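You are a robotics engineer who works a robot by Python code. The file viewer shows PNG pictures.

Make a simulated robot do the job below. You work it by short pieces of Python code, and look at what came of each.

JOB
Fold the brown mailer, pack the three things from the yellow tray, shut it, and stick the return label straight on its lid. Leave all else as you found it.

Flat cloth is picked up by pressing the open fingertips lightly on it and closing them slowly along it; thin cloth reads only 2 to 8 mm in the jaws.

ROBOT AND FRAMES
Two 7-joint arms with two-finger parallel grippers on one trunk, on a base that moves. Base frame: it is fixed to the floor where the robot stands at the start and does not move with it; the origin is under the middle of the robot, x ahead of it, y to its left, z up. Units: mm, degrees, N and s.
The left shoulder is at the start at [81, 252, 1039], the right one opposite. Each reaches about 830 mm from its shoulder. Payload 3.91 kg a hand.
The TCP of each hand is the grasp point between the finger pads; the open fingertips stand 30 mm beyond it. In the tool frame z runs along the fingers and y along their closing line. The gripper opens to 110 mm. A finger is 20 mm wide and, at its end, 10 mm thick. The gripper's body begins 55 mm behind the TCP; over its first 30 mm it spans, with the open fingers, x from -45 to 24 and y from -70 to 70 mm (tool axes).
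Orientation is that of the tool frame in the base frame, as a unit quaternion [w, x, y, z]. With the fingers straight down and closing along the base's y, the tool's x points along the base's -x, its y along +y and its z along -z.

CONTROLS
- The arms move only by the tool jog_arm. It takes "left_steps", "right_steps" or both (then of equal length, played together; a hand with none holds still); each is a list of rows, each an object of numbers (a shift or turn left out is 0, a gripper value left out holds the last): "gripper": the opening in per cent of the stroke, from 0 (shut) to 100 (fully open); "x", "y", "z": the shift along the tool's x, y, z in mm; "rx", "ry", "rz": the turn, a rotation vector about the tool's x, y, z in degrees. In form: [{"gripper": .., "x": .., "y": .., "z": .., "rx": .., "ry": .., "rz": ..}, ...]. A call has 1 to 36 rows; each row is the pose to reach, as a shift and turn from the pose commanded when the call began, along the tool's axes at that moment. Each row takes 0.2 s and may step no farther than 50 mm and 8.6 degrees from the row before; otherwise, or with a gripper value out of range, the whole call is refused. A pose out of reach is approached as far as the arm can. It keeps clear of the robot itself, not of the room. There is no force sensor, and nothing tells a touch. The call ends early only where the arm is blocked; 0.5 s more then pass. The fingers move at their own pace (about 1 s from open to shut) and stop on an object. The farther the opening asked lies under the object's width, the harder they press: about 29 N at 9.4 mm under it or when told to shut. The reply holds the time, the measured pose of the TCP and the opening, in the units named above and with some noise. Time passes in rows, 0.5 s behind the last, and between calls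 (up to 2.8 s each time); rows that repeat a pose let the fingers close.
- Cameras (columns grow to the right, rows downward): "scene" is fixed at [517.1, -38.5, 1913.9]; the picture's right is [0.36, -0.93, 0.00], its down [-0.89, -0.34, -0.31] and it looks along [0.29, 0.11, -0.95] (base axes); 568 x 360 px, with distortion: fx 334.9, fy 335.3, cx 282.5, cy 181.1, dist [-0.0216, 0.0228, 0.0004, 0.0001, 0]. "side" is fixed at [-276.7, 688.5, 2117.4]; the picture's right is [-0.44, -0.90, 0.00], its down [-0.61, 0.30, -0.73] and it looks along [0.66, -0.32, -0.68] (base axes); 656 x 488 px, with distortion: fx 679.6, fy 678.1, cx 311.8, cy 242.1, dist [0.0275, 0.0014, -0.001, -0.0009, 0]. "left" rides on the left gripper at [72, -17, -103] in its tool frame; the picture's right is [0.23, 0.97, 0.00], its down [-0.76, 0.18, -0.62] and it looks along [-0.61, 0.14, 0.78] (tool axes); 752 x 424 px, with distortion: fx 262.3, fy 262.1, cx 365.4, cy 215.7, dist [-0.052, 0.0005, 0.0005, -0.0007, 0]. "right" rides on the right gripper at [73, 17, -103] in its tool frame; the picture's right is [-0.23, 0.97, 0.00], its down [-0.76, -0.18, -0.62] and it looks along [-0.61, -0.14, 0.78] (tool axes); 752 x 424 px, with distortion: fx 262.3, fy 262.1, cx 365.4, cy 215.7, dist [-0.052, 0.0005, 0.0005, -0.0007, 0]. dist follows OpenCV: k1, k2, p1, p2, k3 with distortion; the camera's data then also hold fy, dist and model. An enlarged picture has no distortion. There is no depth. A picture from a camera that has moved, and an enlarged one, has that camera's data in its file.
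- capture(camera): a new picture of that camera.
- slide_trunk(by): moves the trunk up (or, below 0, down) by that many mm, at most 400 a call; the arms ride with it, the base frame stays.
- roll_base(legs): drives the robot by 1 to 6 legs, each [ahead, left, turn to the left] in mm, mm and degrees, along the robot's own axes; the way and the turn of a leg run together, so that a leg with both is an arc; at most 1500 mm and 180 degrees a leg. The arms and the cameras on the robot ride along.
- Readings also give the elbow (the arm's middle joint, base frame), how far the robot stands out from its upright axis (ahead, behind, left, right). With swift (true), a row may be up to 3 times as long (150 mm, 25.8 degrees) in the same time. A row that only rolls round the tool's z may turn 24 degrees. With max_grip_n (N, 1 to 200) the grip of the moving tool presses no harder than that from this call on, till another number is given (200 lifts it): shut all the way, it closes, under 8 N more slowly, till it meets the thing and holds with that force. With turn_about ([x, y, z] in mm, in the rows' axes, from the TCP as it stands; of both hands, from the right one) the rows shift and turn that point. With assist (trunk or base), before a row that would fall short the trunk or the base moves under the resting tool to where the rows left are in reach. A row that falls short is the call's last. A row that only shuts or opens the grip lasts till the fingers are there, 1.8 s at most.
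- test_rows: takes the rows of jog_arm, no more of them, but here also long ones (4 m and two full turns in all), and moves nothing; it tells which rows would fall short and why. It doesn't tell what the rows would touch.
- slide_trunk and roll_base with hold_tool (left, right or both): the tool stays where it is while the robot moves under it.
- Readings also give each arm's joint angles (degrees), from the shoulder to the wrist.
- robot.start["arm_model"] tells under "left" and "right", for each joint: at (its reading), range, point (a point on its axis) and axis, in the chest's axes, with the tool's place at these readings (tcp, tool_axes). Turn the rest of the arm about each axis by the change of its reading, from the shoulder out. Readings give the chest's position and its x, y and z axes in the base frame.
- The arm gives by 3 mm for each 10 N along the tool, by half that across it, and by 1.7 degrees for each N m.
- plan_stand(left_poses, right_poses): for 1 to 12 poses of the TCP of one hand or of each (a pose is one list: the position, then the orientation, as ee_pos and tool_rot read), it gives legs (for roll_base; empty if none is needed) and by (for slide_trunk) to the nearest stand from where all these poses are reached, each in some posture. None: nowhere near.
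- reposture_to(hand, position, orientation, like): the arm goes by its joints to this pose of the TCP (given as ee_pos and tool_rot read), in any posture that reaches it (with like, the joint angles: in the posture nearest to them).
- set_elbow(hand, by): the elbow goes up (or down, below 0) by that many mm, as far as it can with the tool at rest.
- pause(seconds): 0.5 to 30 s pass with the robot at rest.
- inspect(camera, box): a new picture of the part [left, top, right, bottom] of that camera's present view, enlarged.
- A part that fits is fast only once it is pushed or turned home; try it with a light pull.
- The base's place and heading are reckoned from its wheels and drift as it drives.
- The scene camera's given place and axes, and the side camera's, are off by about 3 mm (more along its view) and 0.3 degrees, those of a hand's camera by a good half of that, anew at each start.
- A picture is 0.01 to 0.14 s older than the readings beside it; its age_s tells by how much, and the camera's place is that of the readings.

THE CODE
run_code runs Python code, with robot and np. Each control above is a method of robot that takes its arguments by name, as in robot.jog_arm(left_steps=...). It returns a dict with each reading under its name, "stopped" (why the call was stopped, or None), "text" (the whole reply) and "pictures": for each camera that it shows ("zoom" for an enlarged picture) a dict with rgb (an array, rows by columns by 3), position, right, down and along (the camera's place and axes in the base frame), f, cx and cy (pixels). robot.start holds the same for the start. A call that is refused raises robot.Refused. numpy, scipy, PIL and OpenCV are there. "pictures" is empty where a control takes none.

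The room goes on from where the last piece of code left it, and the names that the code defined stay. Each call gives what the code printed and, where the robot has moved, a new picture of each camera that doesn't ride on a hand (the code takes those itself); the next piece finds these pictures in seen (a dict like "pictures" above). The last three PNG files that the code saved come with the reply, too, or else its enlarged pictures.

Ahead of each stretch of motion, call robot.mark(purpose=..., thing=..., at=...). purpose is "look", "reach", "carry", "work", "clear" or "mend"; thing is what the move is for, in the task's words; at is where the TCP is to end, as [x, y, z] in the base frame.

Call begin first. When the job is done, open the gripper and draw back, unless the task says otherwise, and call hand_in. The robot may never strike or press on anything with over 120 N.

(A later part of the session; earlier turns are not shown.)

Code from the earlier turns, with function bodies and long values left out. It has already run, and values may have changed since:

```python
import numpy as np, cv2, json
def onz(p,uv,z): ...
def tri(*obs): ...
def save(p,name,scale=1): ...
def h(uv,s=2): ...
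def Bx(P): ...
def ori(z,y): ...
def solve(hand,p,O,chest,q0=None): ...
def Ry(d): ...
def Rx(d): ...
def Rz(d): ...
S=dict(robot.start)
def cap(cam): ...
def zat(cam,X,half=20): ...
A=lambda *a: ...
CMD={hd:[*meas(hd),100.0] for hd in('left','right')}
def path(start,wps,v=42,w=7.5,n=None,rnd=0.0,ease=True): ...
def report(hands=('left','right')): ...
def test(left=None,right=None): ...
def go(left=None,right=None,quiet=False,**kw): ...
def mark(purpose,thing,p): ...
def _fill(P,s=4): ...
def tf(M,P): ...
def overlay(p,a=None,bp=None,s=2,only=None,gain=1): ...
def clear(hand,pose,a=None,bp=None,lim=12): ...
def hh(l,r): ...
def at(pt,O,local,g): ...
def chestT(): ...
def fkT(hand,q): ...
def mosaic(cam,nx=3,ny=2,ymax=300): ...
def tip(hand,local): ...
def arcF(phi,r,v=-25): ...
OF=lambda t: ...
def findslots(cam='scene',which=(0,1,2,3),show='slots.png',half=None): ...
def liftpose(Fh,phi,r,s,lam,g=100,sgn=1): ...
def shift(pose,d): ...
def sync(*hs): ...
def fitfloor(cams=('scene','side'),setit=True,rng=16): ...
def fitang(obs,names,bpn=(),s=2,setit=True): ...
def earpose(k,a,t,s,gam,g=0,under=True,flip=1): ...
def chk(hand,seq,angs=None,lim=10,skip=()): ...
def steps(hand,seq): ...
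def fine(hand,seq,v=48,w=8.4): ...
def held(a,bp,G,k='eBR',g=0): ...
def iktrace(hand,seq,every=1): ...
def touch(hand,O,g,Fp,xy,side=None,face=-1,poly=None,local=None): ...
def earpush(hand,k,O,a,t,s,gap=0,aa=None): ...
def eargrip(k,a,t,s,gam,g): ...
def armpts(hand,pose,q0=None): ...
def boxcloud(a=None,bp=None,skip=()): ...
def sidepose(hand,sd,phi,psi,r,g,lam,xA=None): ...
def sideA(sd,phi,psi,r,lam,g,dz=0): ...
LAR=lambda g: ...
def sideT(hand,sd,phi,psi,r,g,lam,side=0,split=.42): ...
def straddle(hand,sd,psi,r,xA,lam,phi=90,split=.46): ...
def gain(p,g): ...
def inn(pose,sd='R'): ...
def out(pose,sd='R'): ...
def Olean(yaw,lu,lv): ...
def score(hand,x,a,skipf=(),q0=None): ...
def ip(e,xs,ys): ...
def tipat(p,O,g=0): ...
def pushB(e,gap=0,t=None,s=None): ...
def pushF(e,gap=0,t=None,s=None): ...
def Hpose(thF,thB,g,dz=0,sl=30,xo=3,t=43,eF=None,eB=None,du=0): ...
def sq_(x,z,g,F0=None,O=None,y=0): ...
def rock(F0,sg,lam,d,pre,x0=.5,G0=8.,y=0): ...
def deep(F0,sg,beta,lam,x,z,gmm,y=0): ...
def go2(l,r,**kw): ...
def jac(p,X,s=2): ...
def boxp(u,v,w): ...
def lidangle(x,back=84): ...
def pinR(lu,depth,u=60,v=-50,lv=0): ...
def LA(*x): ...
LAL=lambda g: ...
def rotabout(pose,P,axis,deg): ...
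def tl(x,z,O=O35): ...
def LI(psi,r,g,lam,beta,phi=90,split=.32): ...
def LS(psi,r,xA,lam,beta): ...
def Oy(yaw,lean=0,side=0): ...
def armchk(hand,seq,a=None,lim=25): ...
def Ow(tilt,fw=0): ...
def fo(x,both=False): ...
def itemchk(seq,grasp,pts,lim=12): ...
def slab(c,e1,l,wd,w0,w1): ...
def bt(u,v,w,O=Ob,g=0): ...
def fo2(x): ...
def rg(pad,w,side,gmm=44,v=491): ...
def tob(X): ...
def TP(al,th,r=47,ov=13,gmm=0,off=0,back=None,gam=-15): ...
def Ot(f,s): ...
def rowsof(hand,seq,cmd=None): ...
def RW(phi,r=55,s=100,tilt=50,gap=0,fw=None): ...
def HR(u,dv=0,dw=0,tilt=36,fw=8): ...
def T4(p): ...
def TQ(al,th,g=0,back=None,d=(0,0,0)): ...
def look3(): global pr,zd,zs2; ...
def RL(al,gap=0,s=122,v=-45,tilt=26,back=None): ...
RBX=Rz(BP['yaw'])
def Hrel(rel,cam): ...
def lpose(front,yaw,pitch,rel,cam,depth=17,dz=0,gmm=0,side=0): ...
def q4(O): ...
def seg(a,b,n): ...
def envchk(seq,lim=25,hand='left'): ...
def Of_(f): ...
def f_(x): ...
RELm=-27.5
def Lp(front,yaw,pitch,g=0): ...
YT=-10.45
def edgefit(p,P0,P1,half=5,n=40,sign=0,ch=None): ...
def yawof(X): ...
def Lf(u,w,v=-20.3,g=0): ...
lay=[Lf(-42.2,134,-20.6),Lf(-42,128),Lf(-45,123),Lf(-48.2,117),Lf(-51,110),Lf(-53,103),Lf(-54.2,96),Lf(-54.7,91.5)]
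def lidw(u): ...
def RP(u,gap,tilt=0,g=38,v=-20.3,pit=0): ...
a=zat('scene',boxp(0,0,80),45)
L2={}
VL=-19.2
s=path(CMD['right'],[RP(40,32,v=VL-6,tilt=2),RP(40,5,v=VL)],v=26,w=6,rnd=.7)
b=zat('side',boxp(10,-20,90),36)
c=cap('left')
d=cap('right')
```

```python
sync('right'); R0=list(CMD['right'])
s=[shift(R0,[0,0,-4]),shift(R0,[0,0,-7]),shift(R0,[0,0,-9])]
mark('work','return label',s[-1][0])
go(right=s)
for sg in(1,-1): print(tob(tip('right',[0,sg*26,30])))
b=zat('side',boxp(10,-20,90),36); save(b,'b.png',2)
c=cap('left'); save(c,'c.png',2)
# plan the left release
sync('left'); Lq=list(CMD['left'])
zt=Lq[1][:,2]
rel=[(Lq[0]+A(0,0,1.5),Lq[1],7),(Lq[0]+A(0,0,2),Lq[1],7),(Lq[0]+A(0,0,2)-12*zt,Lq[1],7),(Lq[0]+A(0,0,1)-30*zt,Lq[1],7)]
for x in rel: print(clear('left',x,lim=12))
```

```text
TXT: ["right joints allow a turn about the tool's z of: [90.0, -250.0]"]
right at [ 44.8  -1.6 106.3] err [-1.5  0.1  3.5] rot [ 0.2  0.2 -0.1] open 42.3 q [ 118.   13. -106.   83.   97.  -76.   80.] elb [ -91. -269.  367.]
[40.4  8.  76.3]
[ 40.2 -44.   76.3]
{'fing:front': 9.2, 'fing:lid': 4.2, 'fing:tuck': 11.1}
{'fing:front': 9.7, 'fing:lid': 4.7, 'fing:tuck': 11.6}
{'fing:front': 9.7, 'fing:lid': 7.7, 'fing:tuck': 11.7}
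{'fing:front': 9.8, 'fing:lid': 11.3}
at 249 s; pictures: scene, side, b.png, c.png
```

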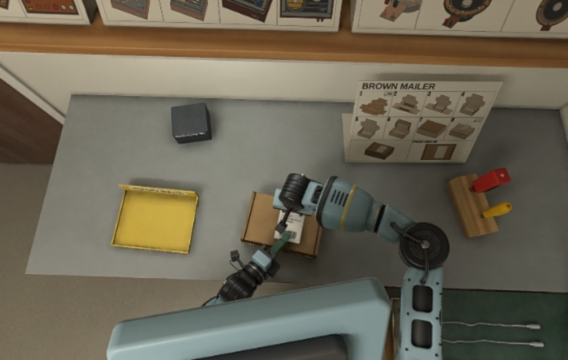

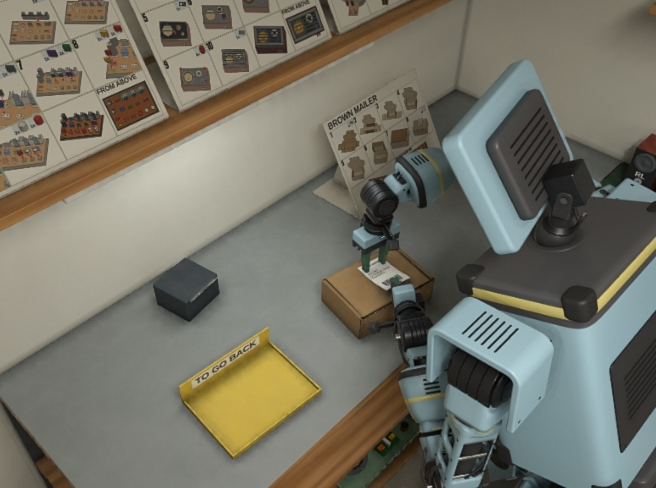

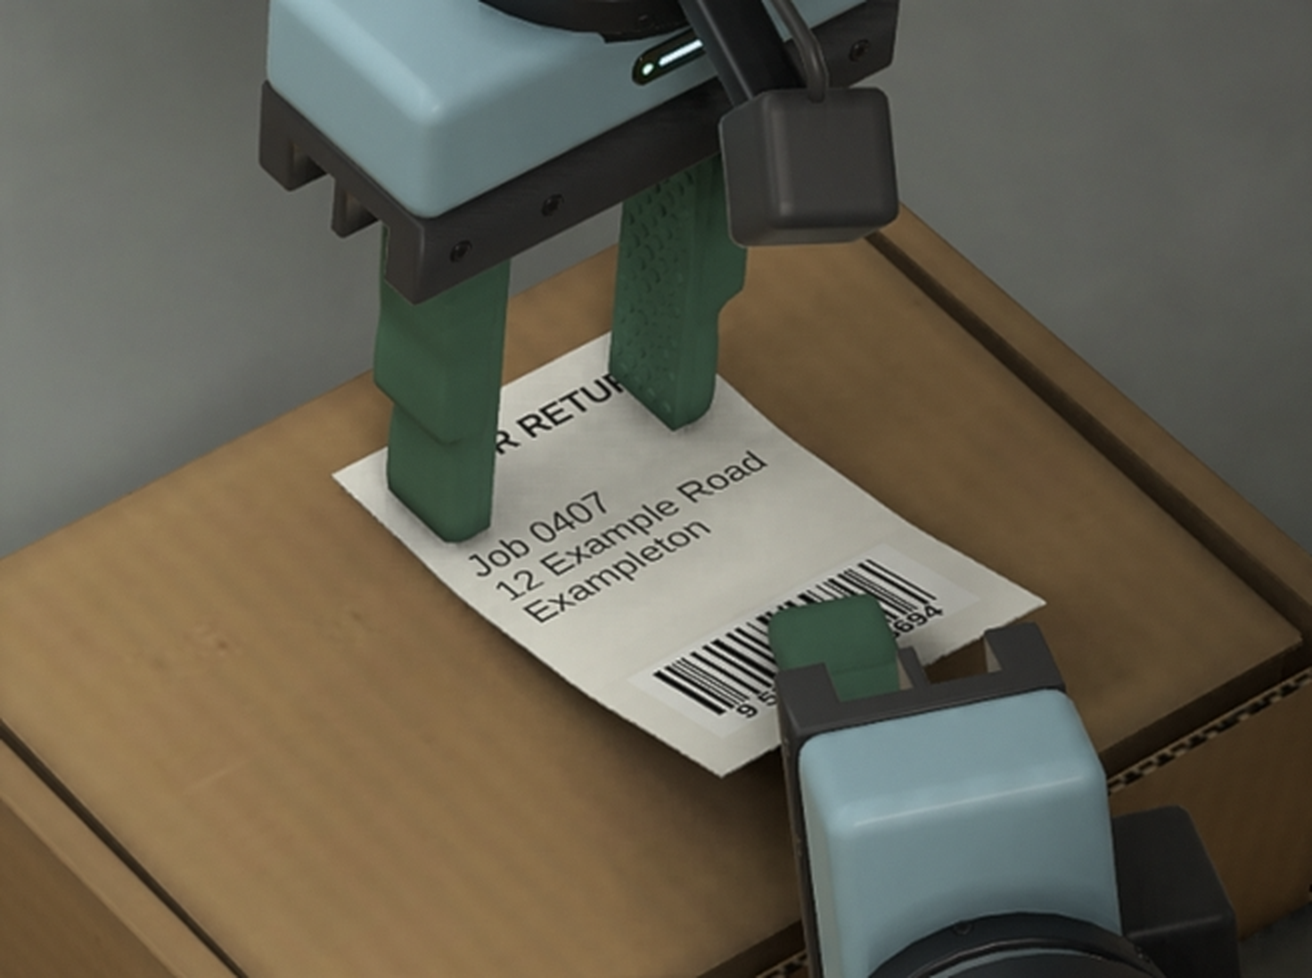

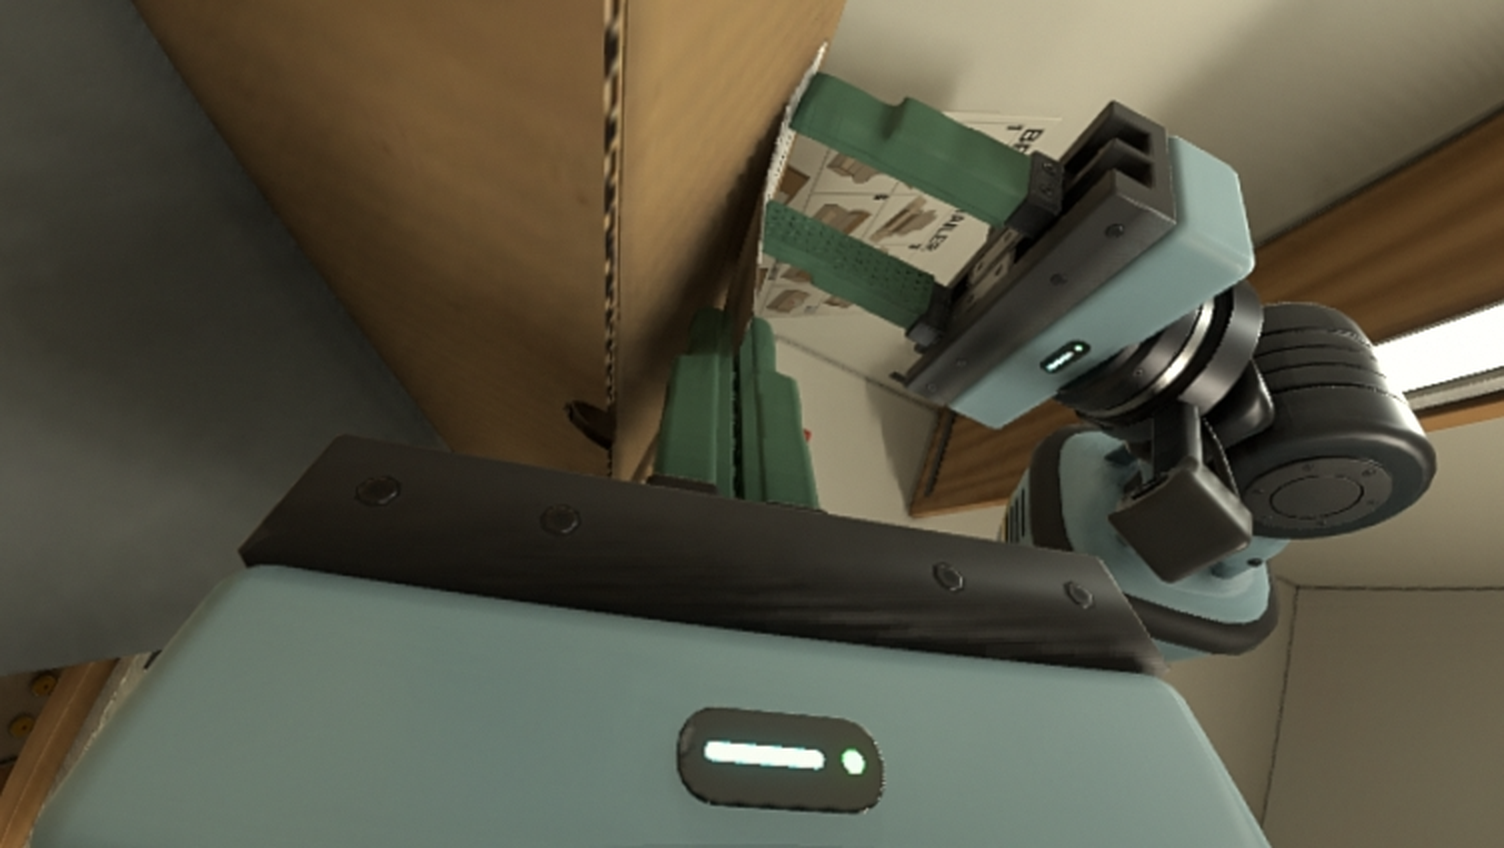

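```python
rel=[(Lq[0]+A(0,0,1.5),Lq[1],7),(Lq[0]+A(0,0,2)-3*zt,Lq[1],7),(Lq[0]+A(0,0,2)-14*zt,Lq[1],7),(Lq[0]+A(0,0,1)-30*zt,Lq[1],7),(Lq[0]+A(0,8,2)-46*zt,Lq[1],7),(Lq[0]+A(0,20,8)-54*zt,Lq[1],7)]
chk('left',rel,lim=8); iktrace('left',rel,2); test(rel)
mark('clear','return label',rel[-1][0])
go(left=rel)
b=zat('side',boxp(0,-20,80),36); save(b,'b.png',2)
c=cap('left'); save(c,'c.png',2)
d=cap('right'); save(d,'d.png',2)
```

```text
0 {'fing:lid': 4.2}
   1 {'fing:lid': 5.5}
   0 [ 18.   8. -33. 129.   8. -44. -86.] 0.0 [-422.  311.   14.]
   2 [ 18.  11. -34. 132.   7. -45. -82.] 0.0 [-424.  329.   16.]
   4 [ 14.  17. -33. 138.   7. -45. -80.] 0.0 [-443.  363.   24.]
   5 [ 14.  21. -32. 141.   8. -45. -77.] 1.4 [-442.  387.   31.]
test: every row is in reach
TXT: ["left joints allow a turn about the tool's z of: [210.0, -50.0]"]
left at [-95.   81.4 117. ] err [-1.8 -0.8  0.2] rot [0. 0. 0.] open 8.4 q [ 10.  16. -28. 141.  12. -46. -85.] elb [-465.  363.   25.]
at 251 s; pictures: scene, side, b.png, c.png, d.png
```

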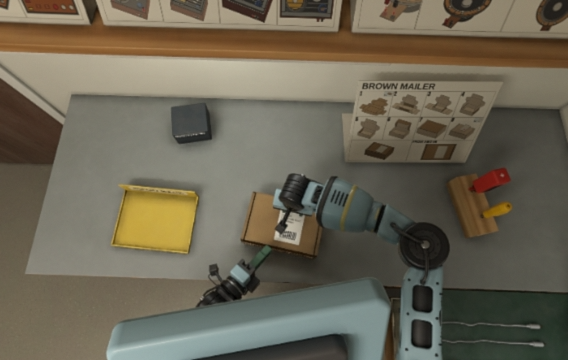

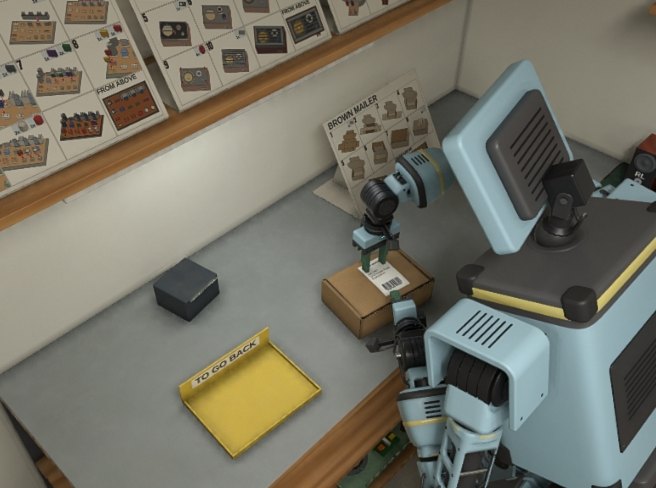

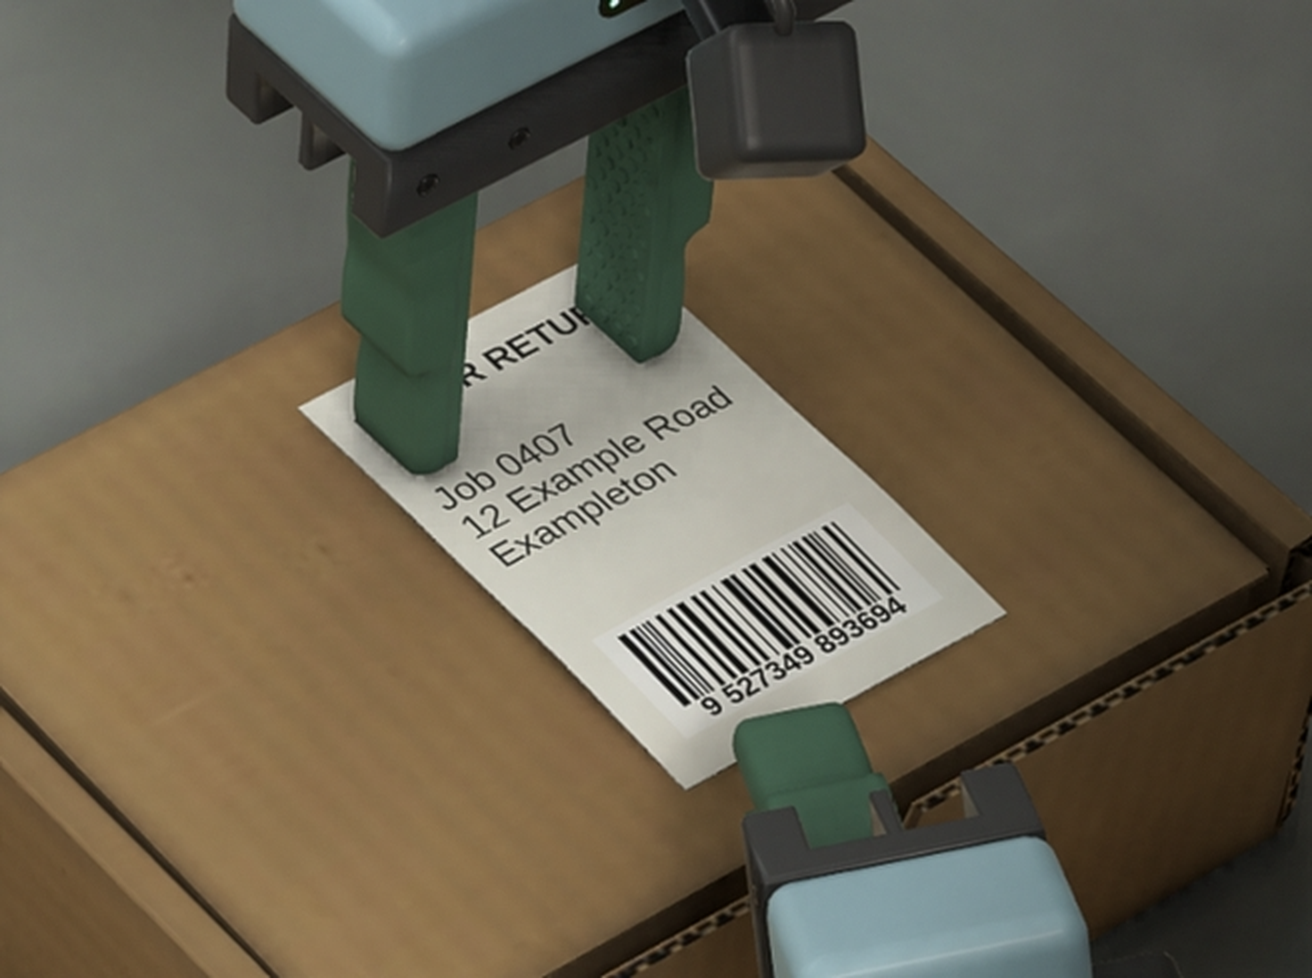

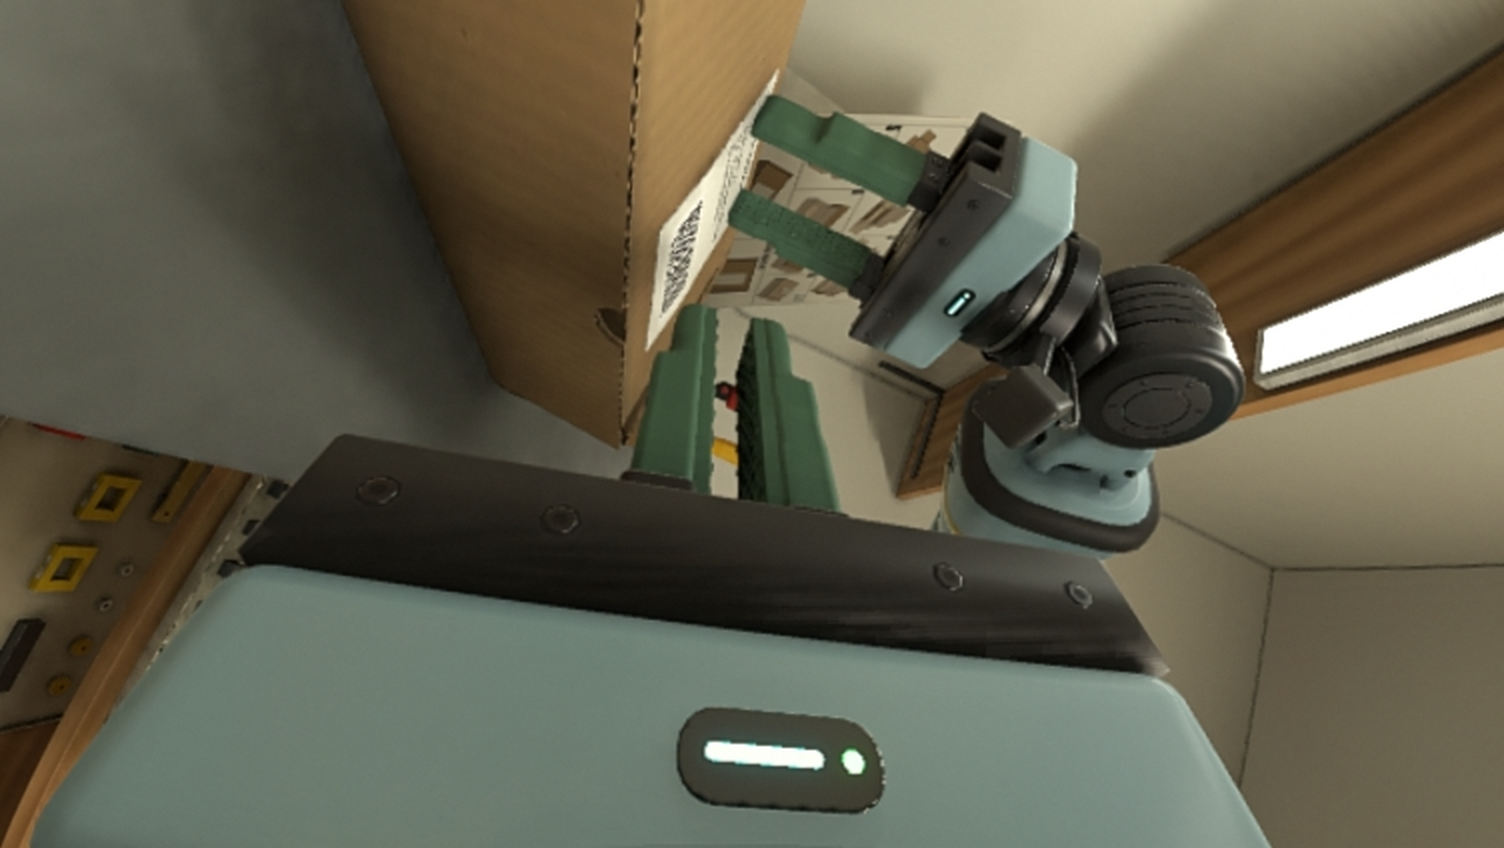

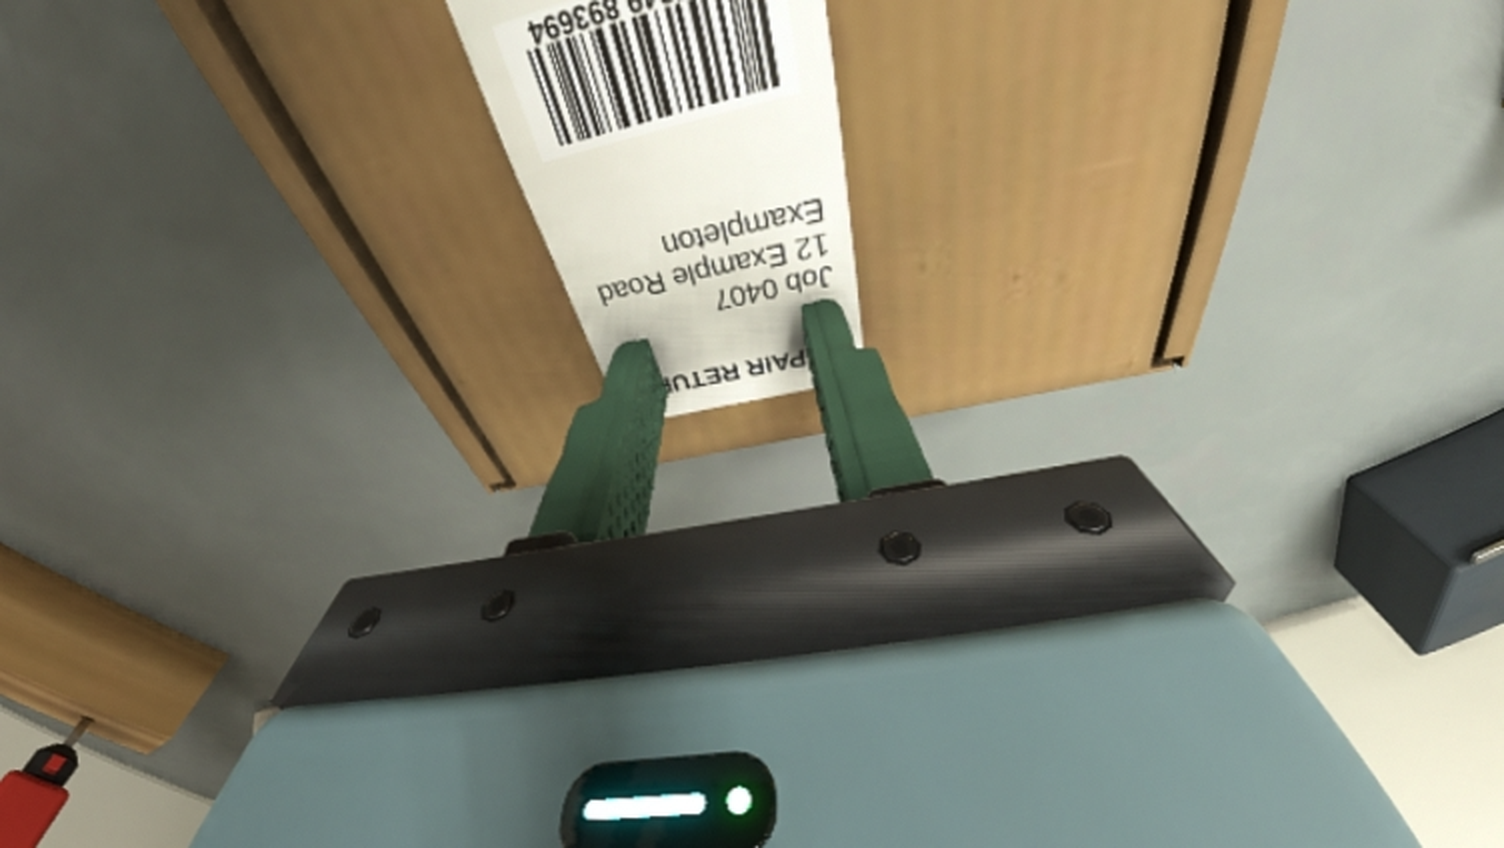

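```python
sync('left'); Lq=list(CMD['left'])
Lrest=(A(-25,265,175),Rz(12)@Lq[1],100)
sl=path(Lq,[(A(-78,150,148),Rz(3)@Lq[1],25),Lrest],v=40,w=6,rnd=1)
print(len(sl),steps('left',sl)); chk('left',sl,lim=25); print(envchk(sl),hh(sl,None)); iktrace('left',sl,2); test(sl)
Rc=list(CMD['right'])
def Rq(du,up): return shift(Rc,RBX@A(du,0,du*5/149.6+up))
sr=[Rq(0,6),Rq(-6,12),Rq(-31,12),Rq(-38,6),Rq(-38,0),Rq(-38,-.2),Rq(-38,-.2),Rq(-38,6),Rq(-44,12),Rq(-70,12),Rq(-77,6),Rq(-77,0),Rq(-77,-.2)]
print(hh([Lrest],sr)); iktrace('right',sr,4); test(right=sr)
```

```text
7 ('max step', np.float64(36.9), np.float64(2.6))
[] [ 73.  74.  89. 116. 149. 176. 190.]
   0 [ 12.  20. -27. 141.  13. -46. -81.] 16.6 [-452.  383.   30.]
   2 [ 14.  31. -17. 141.  21. -46. -74.] 44.1 [-436.  446.   56.]
   4 [ 14.  40.  -7. 141.  28. -43. -68.] 25.1 [-427.  490.   86.]
   6 [ 14.  44.  -3. 141.  31. -41. -66.] 3.7 [-425.  512.  106.]
test: left hand would fall short: row 2, 3, 4, 5 (row 2: joint 4 at its end (1 is at the shoulder); short by 20.0 mm and 1.0 degrees; another posture of the arm reaches the last pose; with assist the robot looks for a place from which the rows are in reach)
[190. 188. 183. 182. 182. 182. 182. 182. 182. 182. 181. 180. 180.]
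   0 [ 117.   13. -103.   83.   95.  -78.   80.] 0.0 [ -90. -273.  360.]
   4 [ 114.   15. -100.   92.   90.  -80.   87.] 0.0 [ -91. -283.  343.]
   8 [114.  15. -98.  93.  90. -82.  89.] 0.0 [ -92. -285.  345.]
   12 [113.  16. -99. 100.  88. -81.  95.] 0.0 [ -92. -287.  338.]
test: every row is in reach
at 251 s; pictures: scene, side
```

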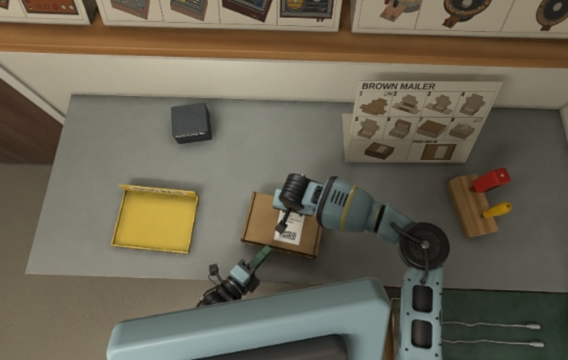

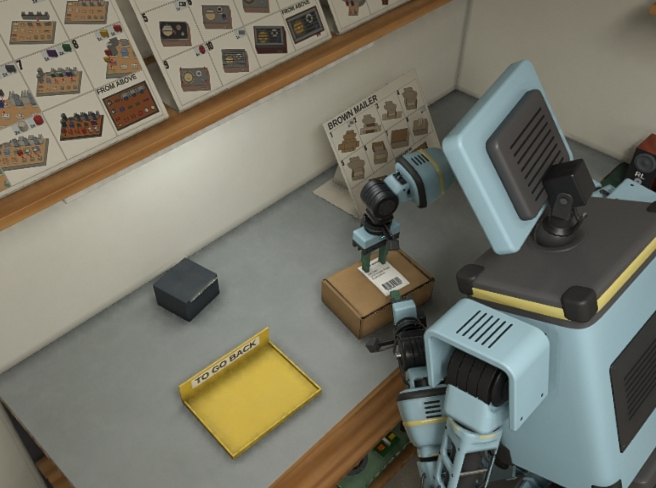

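```python
def Lo(yaw,pit): return Rz(yaw)@Ry(pit)@Hrel(RELm,1)
best=[]
for u1 in(-85,-70,-55):
  for w1 in(120,135,150):
    for p1 in(4,10,16):
      for rest in((10,270,150,0,8),(20,260,165,0,10)):
        s=path(Lq,[(A(u1,160,w1),Lo(YT,p1),15),(A(*rest[:3]),Lo(rest[3],rest[4]),100)],v=40,w=6,rnd=1)
        q=np.array(S['left_joint angles']); m=0;q4=0
        for x in s:
            q,n,pts=solve('left',x[0],x[1],chestT(),q); m=max(m,n); q4=max(q4,q[3])
        if m>1.5: continue
        cl=min([min(list(clear('left',x,lim=40).values())+[40]) for x in s])
        best.append((cl,u1,w1,p1,rest,round(q4),s))
best.sort(key=lambda t:-t[0])
for t in best[:10]: print(t[:6])
print(clear('left',Lq,lim=40))
```

```text
(24.3, -55, 135, 4, (10, 270, 150, 0, 8), 141)
(24.3, -55, 135, 4, (20, 260, 165, 0, 10), 141)
(21.1, -55, 120, 4, (10, 270, 150, 0, 8), 141)
(20.9, -70, 120, 4, (10, 270, 150, 0, 8), 141)
(20.9, -70, 120, 4, (20, 260, 165, 0, 10), 141)
(20.8, -55, 120, 4, (20, 260, 165, 0, 10), 141)
(20.4, -55, 120, 10, (10, 270, 150, 0, 8), 141)
(20.3, -55, 120, 10, (20, 260, 165, 0, 10), 141)
{'fing:front': 20.3, 'fing:lid': 28.1, 'fing:tuck': 28.1}
at 251 s; pictures: none, as the robot has not moved
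```

```python
sl=best[1][6]; print(len(sl),steps('left',sl),envchk(sl),hh(sl,None)); 
r=robot.test_rows(left_steps=rowsof('left',sl)); print(r['text'])
if 'every row' in r['text']:
    mark('clear','return label',sl[-1][0]); go(left=sl)
    mark('work','return label',sr[5][0]); go(right=sr[:6])
    for sg in(1,-1): print(tob(tip('right',[0,sg*26,30])))
    b=zat('side',boxp(0,-20,80),36); save(b,'b.png',2)
    mark('work','return label',sr[-1][0]); go(right=sr[7:])
    for sg in(1,-1): print(tob(tip('right',[0,sg*26,30])))
    c=zat('side',boxp(0,-20,80),36); save(c,'c.png',2)
```

```text
7 ('max step', np.float64(39.0), np.float64(5.1)) [] [ 75.  81.  97. 121. 148. 172. 184.]
every row is in reach
TXT: ["left joints allow a turn about the tool's z of: [190.0, -150.0]"]
left at [ 19.  264.1 164.9] err [-1.   4.1 -0.1] rot [ 0.   0.  -0.4] open 109.5 q [ 20.  39.  -6. 131.  35. -34. -78.] elb [-401.  486.   85.]
TXT: ["right joints allow a turn about the tool's z of: [100.0, -260.0]"]
right at [  8.7   5.2 105.4] err [-0.1 -0.2  4.1] rot [-0.   0.  -0.1] open 42.3 q [ 120.   14. -107.   92.   96.  -74.   87.] elb [ -91. -279.  377.]
[ 3.8  8.1 75.5]
[  3.7 -43.9  75.3]
TXT: ["right joints allow a turn about the tool's z of: [80.0, -260.0]"]
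right at [-31.1  12.1 103.5] err [-1.6 -0.5  3.5] rot [ 0.1  0.1 -0.1] open 42.3 q [ 120.   14. -108.  100.   94.  -73.   94.] elb [ -94. -280.  378.]
[-36.6   7.5  73.6]
[-36.8 -44.5  73.4]
at 255 s; pictures: scene, side, b.png, c.png
```

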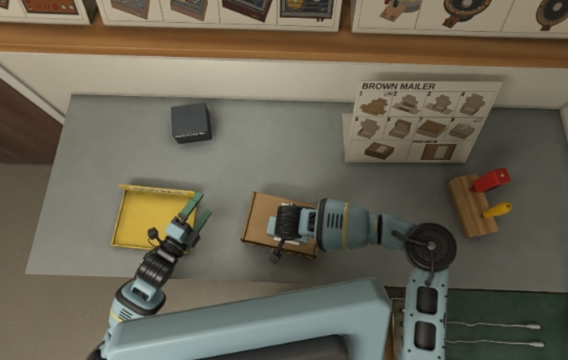

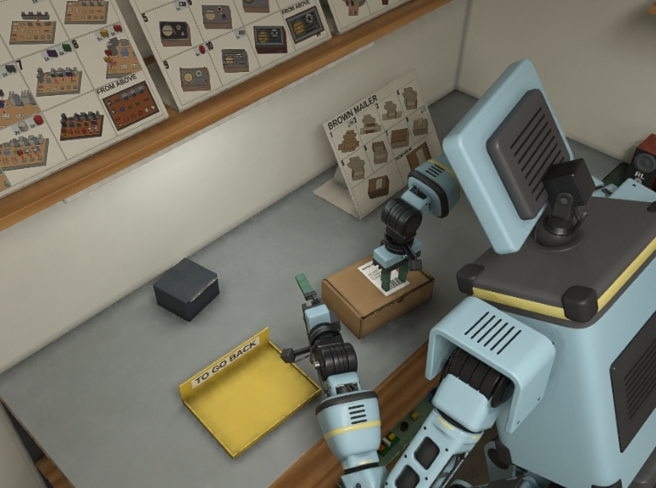

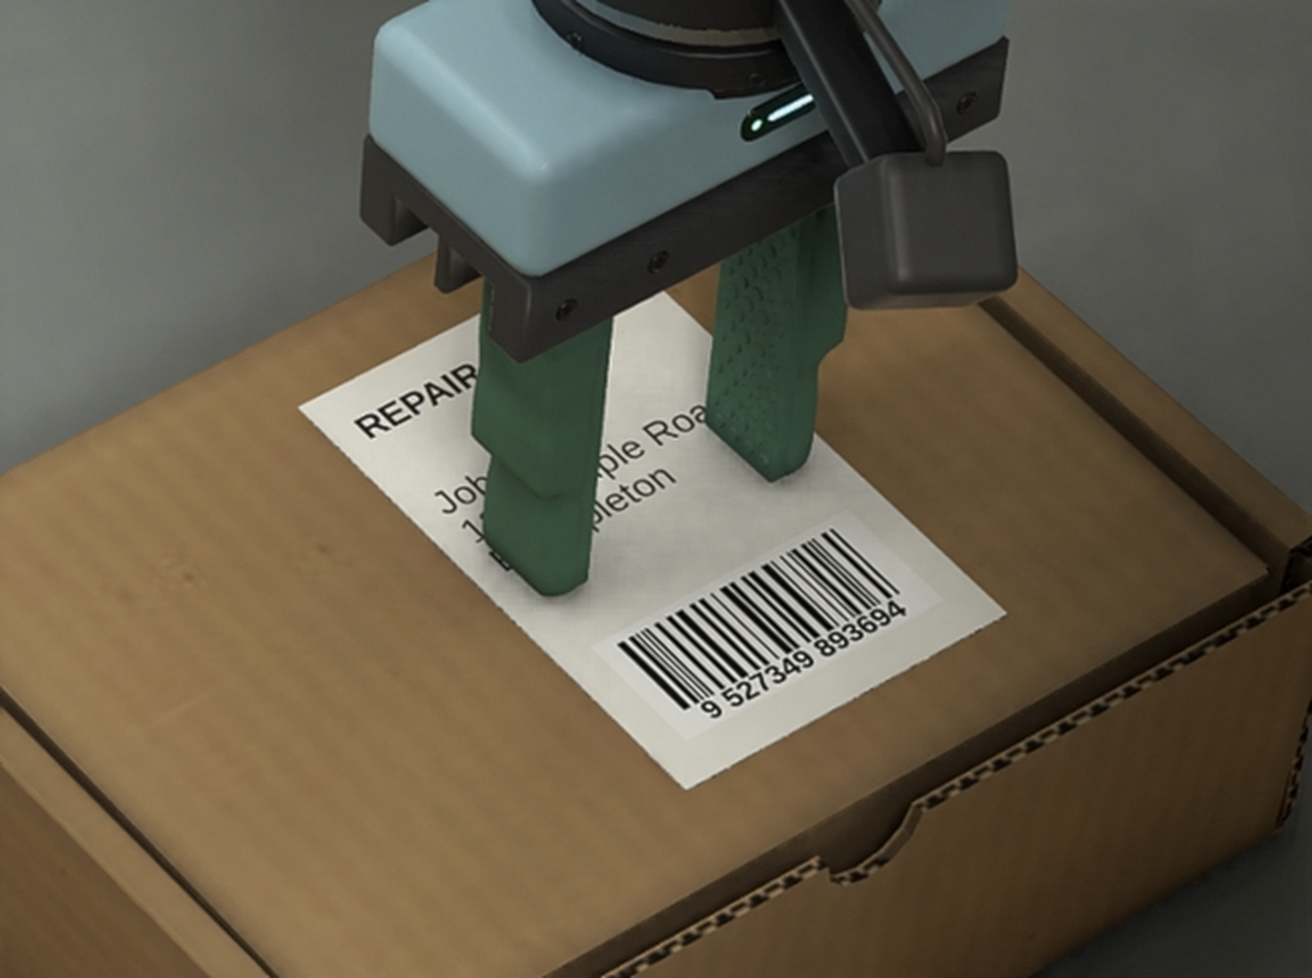

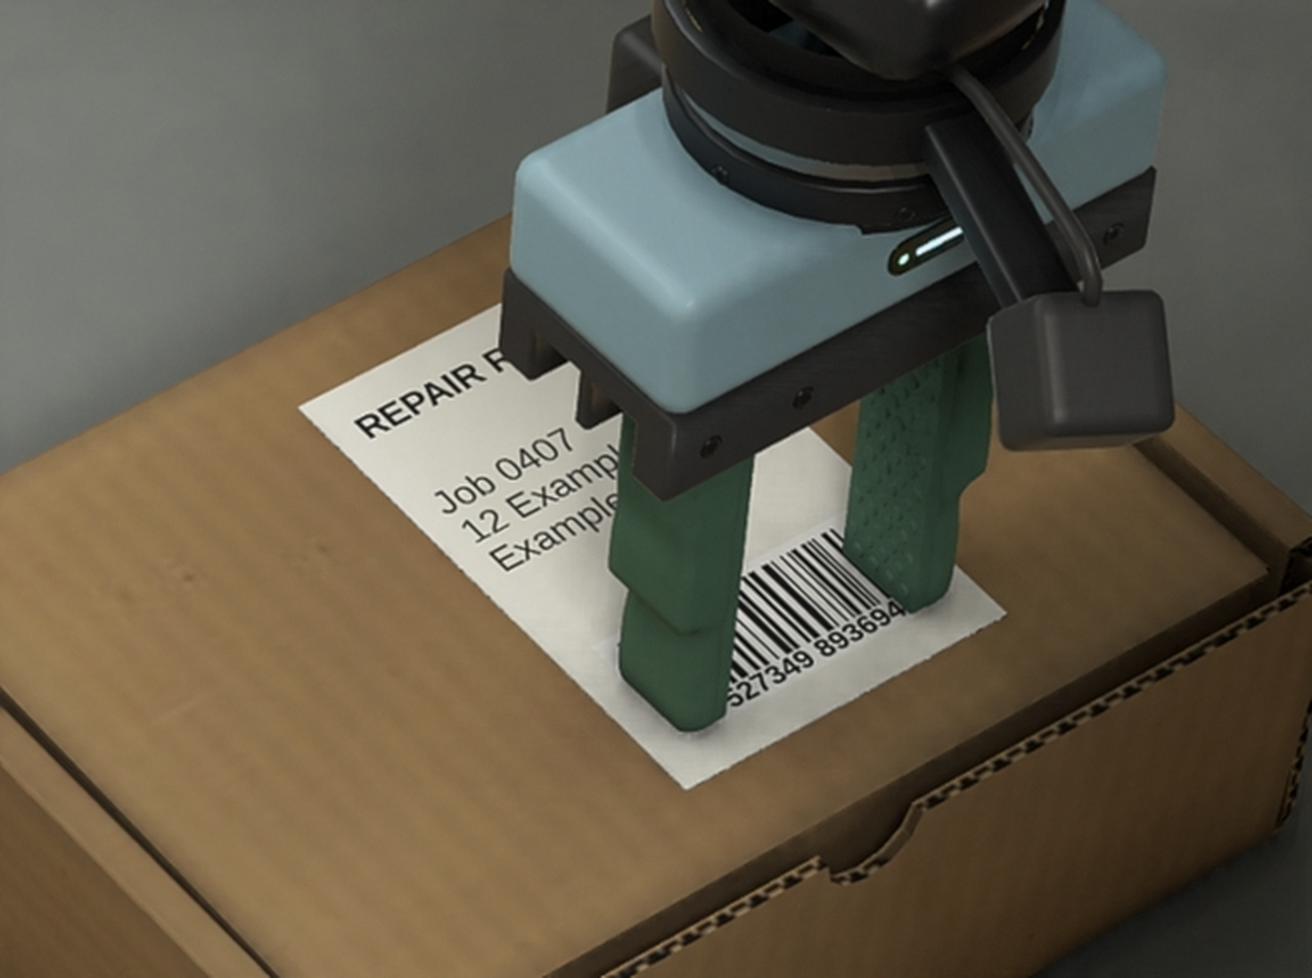

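```python
Rc=list(CMD['right'])
s=[shift(Rc,[0,0,7])]+path(shift(Rc,[0,0,7]),[shift(Rc,[0,-4,40]),tipat(boxp(-10,-185,175),RBX@Rx(18)@ori([0,0,-1],[0,1,0]),100)],v=40,w=6,rnd=.8)
print(len(s),steps('right',s)); chk('right',s[1:],lim=10); iktrace('right',s,3)
r=robot.test_rows(right_steps=rowsof('right',s)); print(r['text'])
if 'every row' in r['text']:
    mark('clear','return label',s[-1][0]); go(right=s)
a=zat('scene',boxp(0,0,75),45); save(a,'a.png',2)
b=zat('side',boxp(0,0,75),60); save(b,'b.png',2)
c=cap('left'); save(c,'c.png',2)
```

```text
8 ('max step', np.float64(39.1), np.float64(3.7))
   0 [ 119.   15. -105.  100.   93.  -76.   95.] 0.0 [ -92. -281.  371.]
   3 [120.  30. -97. 111.  94. -78.  90.] 0.0 [-121. -368.  379.]
   6 [117.  53. -89. 119.  98. -76.  76.] 0.0 [-200. -474.  365.]
   7 [116.  56. -87. 120.  99. -77.  74.] 0.0 [-212. -484.  362.]
every row is in reach
TXT: ["right joints allow a turn about the tool's z of: [100.0, -240.0]"]
right at [ -38.3 -166.8  201.6] err [-1.  -1.3 -1.9] rot [0.2 0.2 0.3] open 109.8 q [126.  56. -99. 120. 103. -71.  72.] elb [-213. -483.  387.]
at 257 s; pictures: scene, side, a.png, b.png, c.png
```

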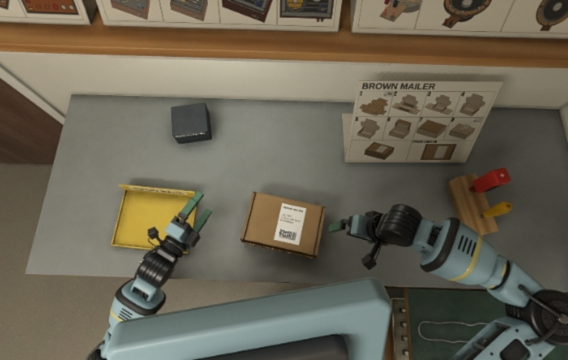

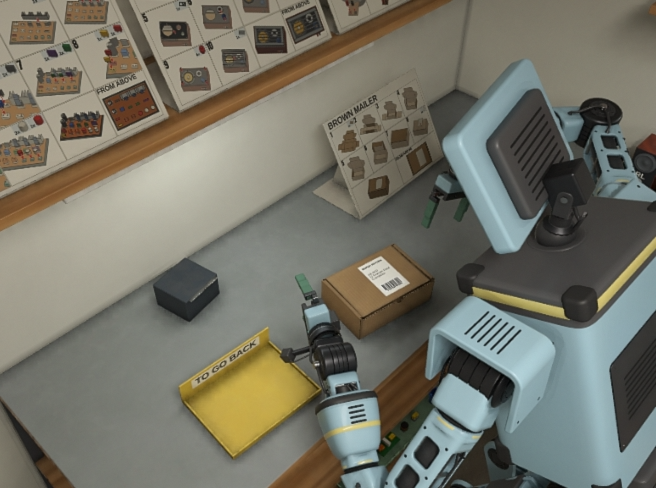

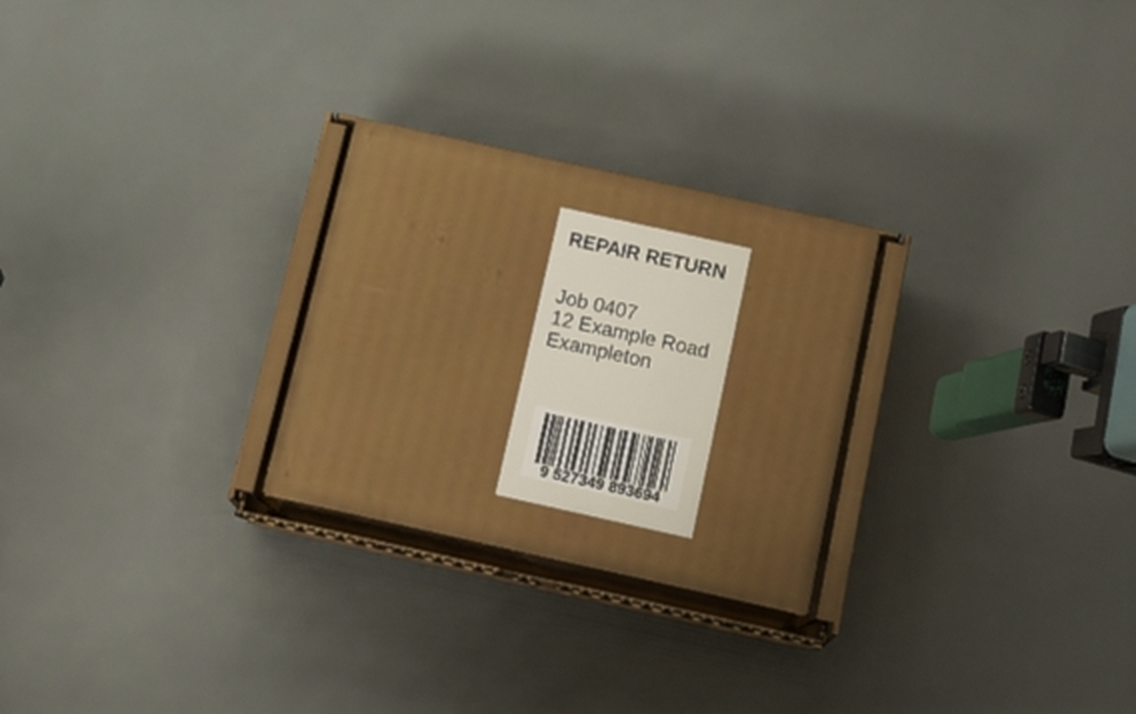

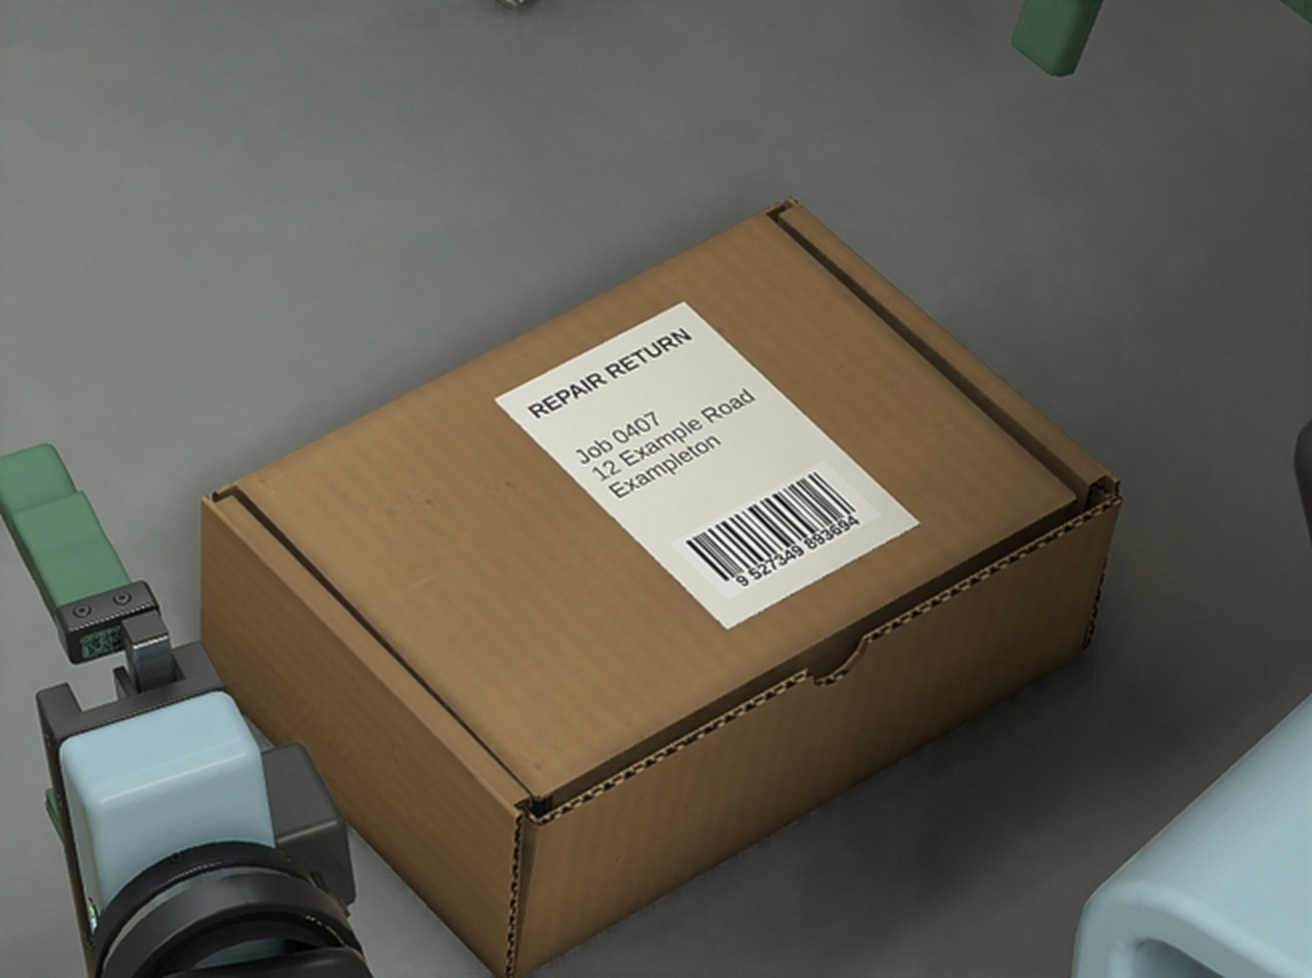

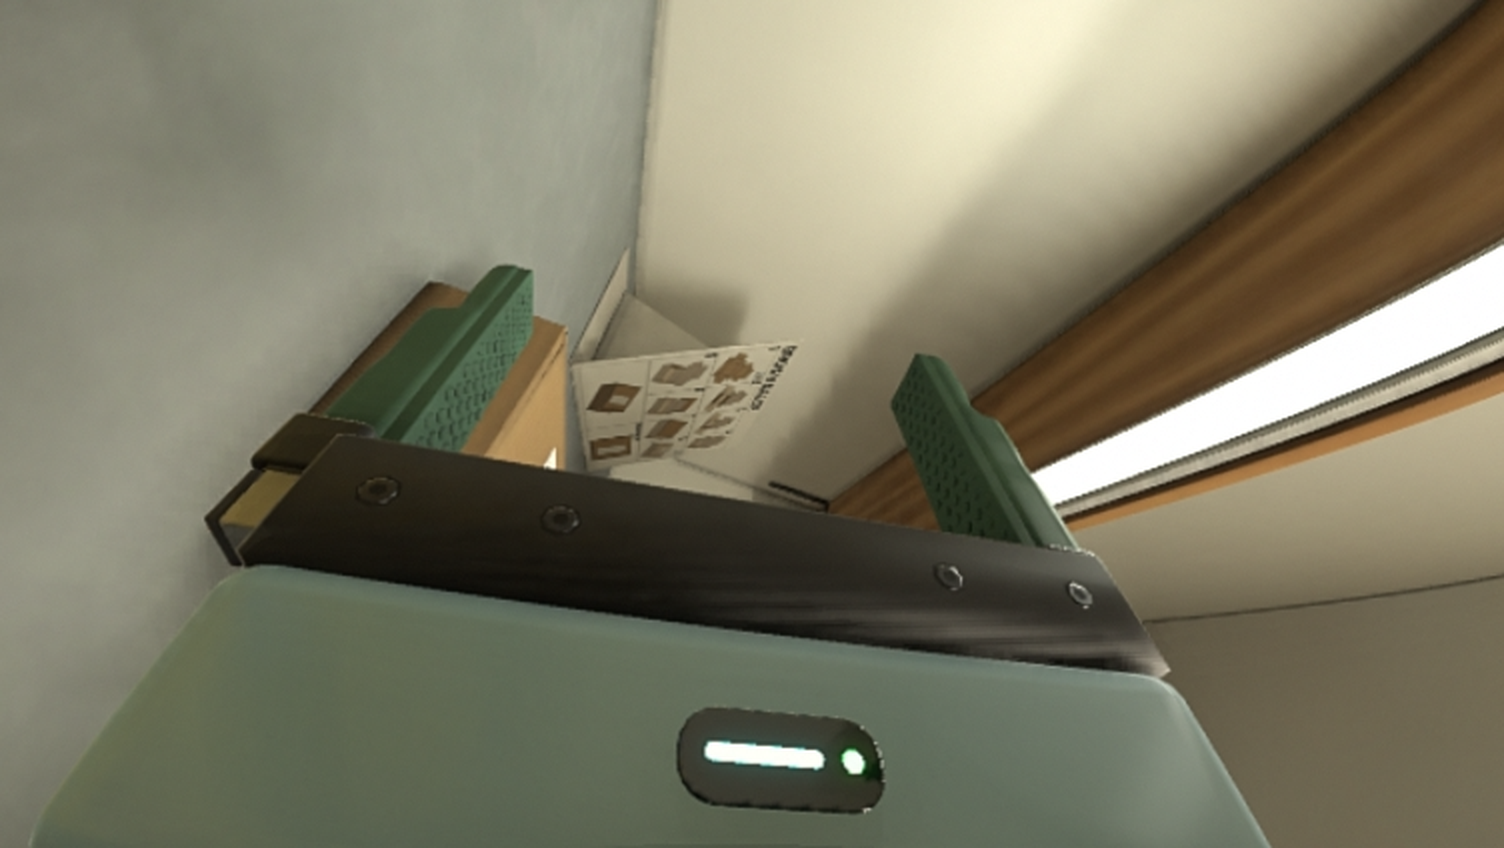

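```python
L3={}
for nm,ua,ub in [('BL',(561,208),(494,400)),('BR',(752,249),(684,302)),('FR',(692,538),(920,523)),('FL',(496,494),(727,629))]:
    X,r=tri((a,h(ua)),(b,h(ub))); L3[nm]=X; print(nm,tob(X),'above lid',round(tob(X)[2]-lidw(tob(X)[0]),1),r)
print('centre',tob(np.mean(list(L3.values()),0)))
print('label far',yawof(onz(a,edgefit(a,(561,208),(752,249),2),76.5)),'near',yawof(onz(a,edgefit(a,(496,494),(692,538),2),72.8)))
print('box back',yawof(onz(a,edgefit(a,(360,122),(870,232),3,ch=[1,0,-1]),76.7)))
for cam,nm in(('scene','a.png'),('side','b.png')):
    s0=robot.start['pictures'][cam]['rgb']; s1=cap(cam)['rgb']
    im=np.vstack([s0,s1]) if cam=='scene' else np.hstack([s0,s1])
    save(np.ascontiguousarray(im),nm,2 if cam=='scene' else 1.3)
save(cap('right'),'c.png',2)
```

```text
BL [58.8 18.6 76.2] above lid 0.1 [0.3, 0.3]
BR [ 59.  -57.5  76.1] above lid -0.0 [0.3, 0.3]
FR [-54.8 -57.4  73. ] above lid 0.7 [0.3, 0.3]
FL [-54.8  18.6  72.9] above lid 0.6 [0.3, 0.3]
centre [  2.1 -19.4  74.6]
label far (-10.69, array([ 59. , -20.4])) near (-10.68, array([-55.1, -19.7]))
box back (-10.66, array([77. , -2.1]))
at 257 s; pictures: a.png, b.png, c.png
```

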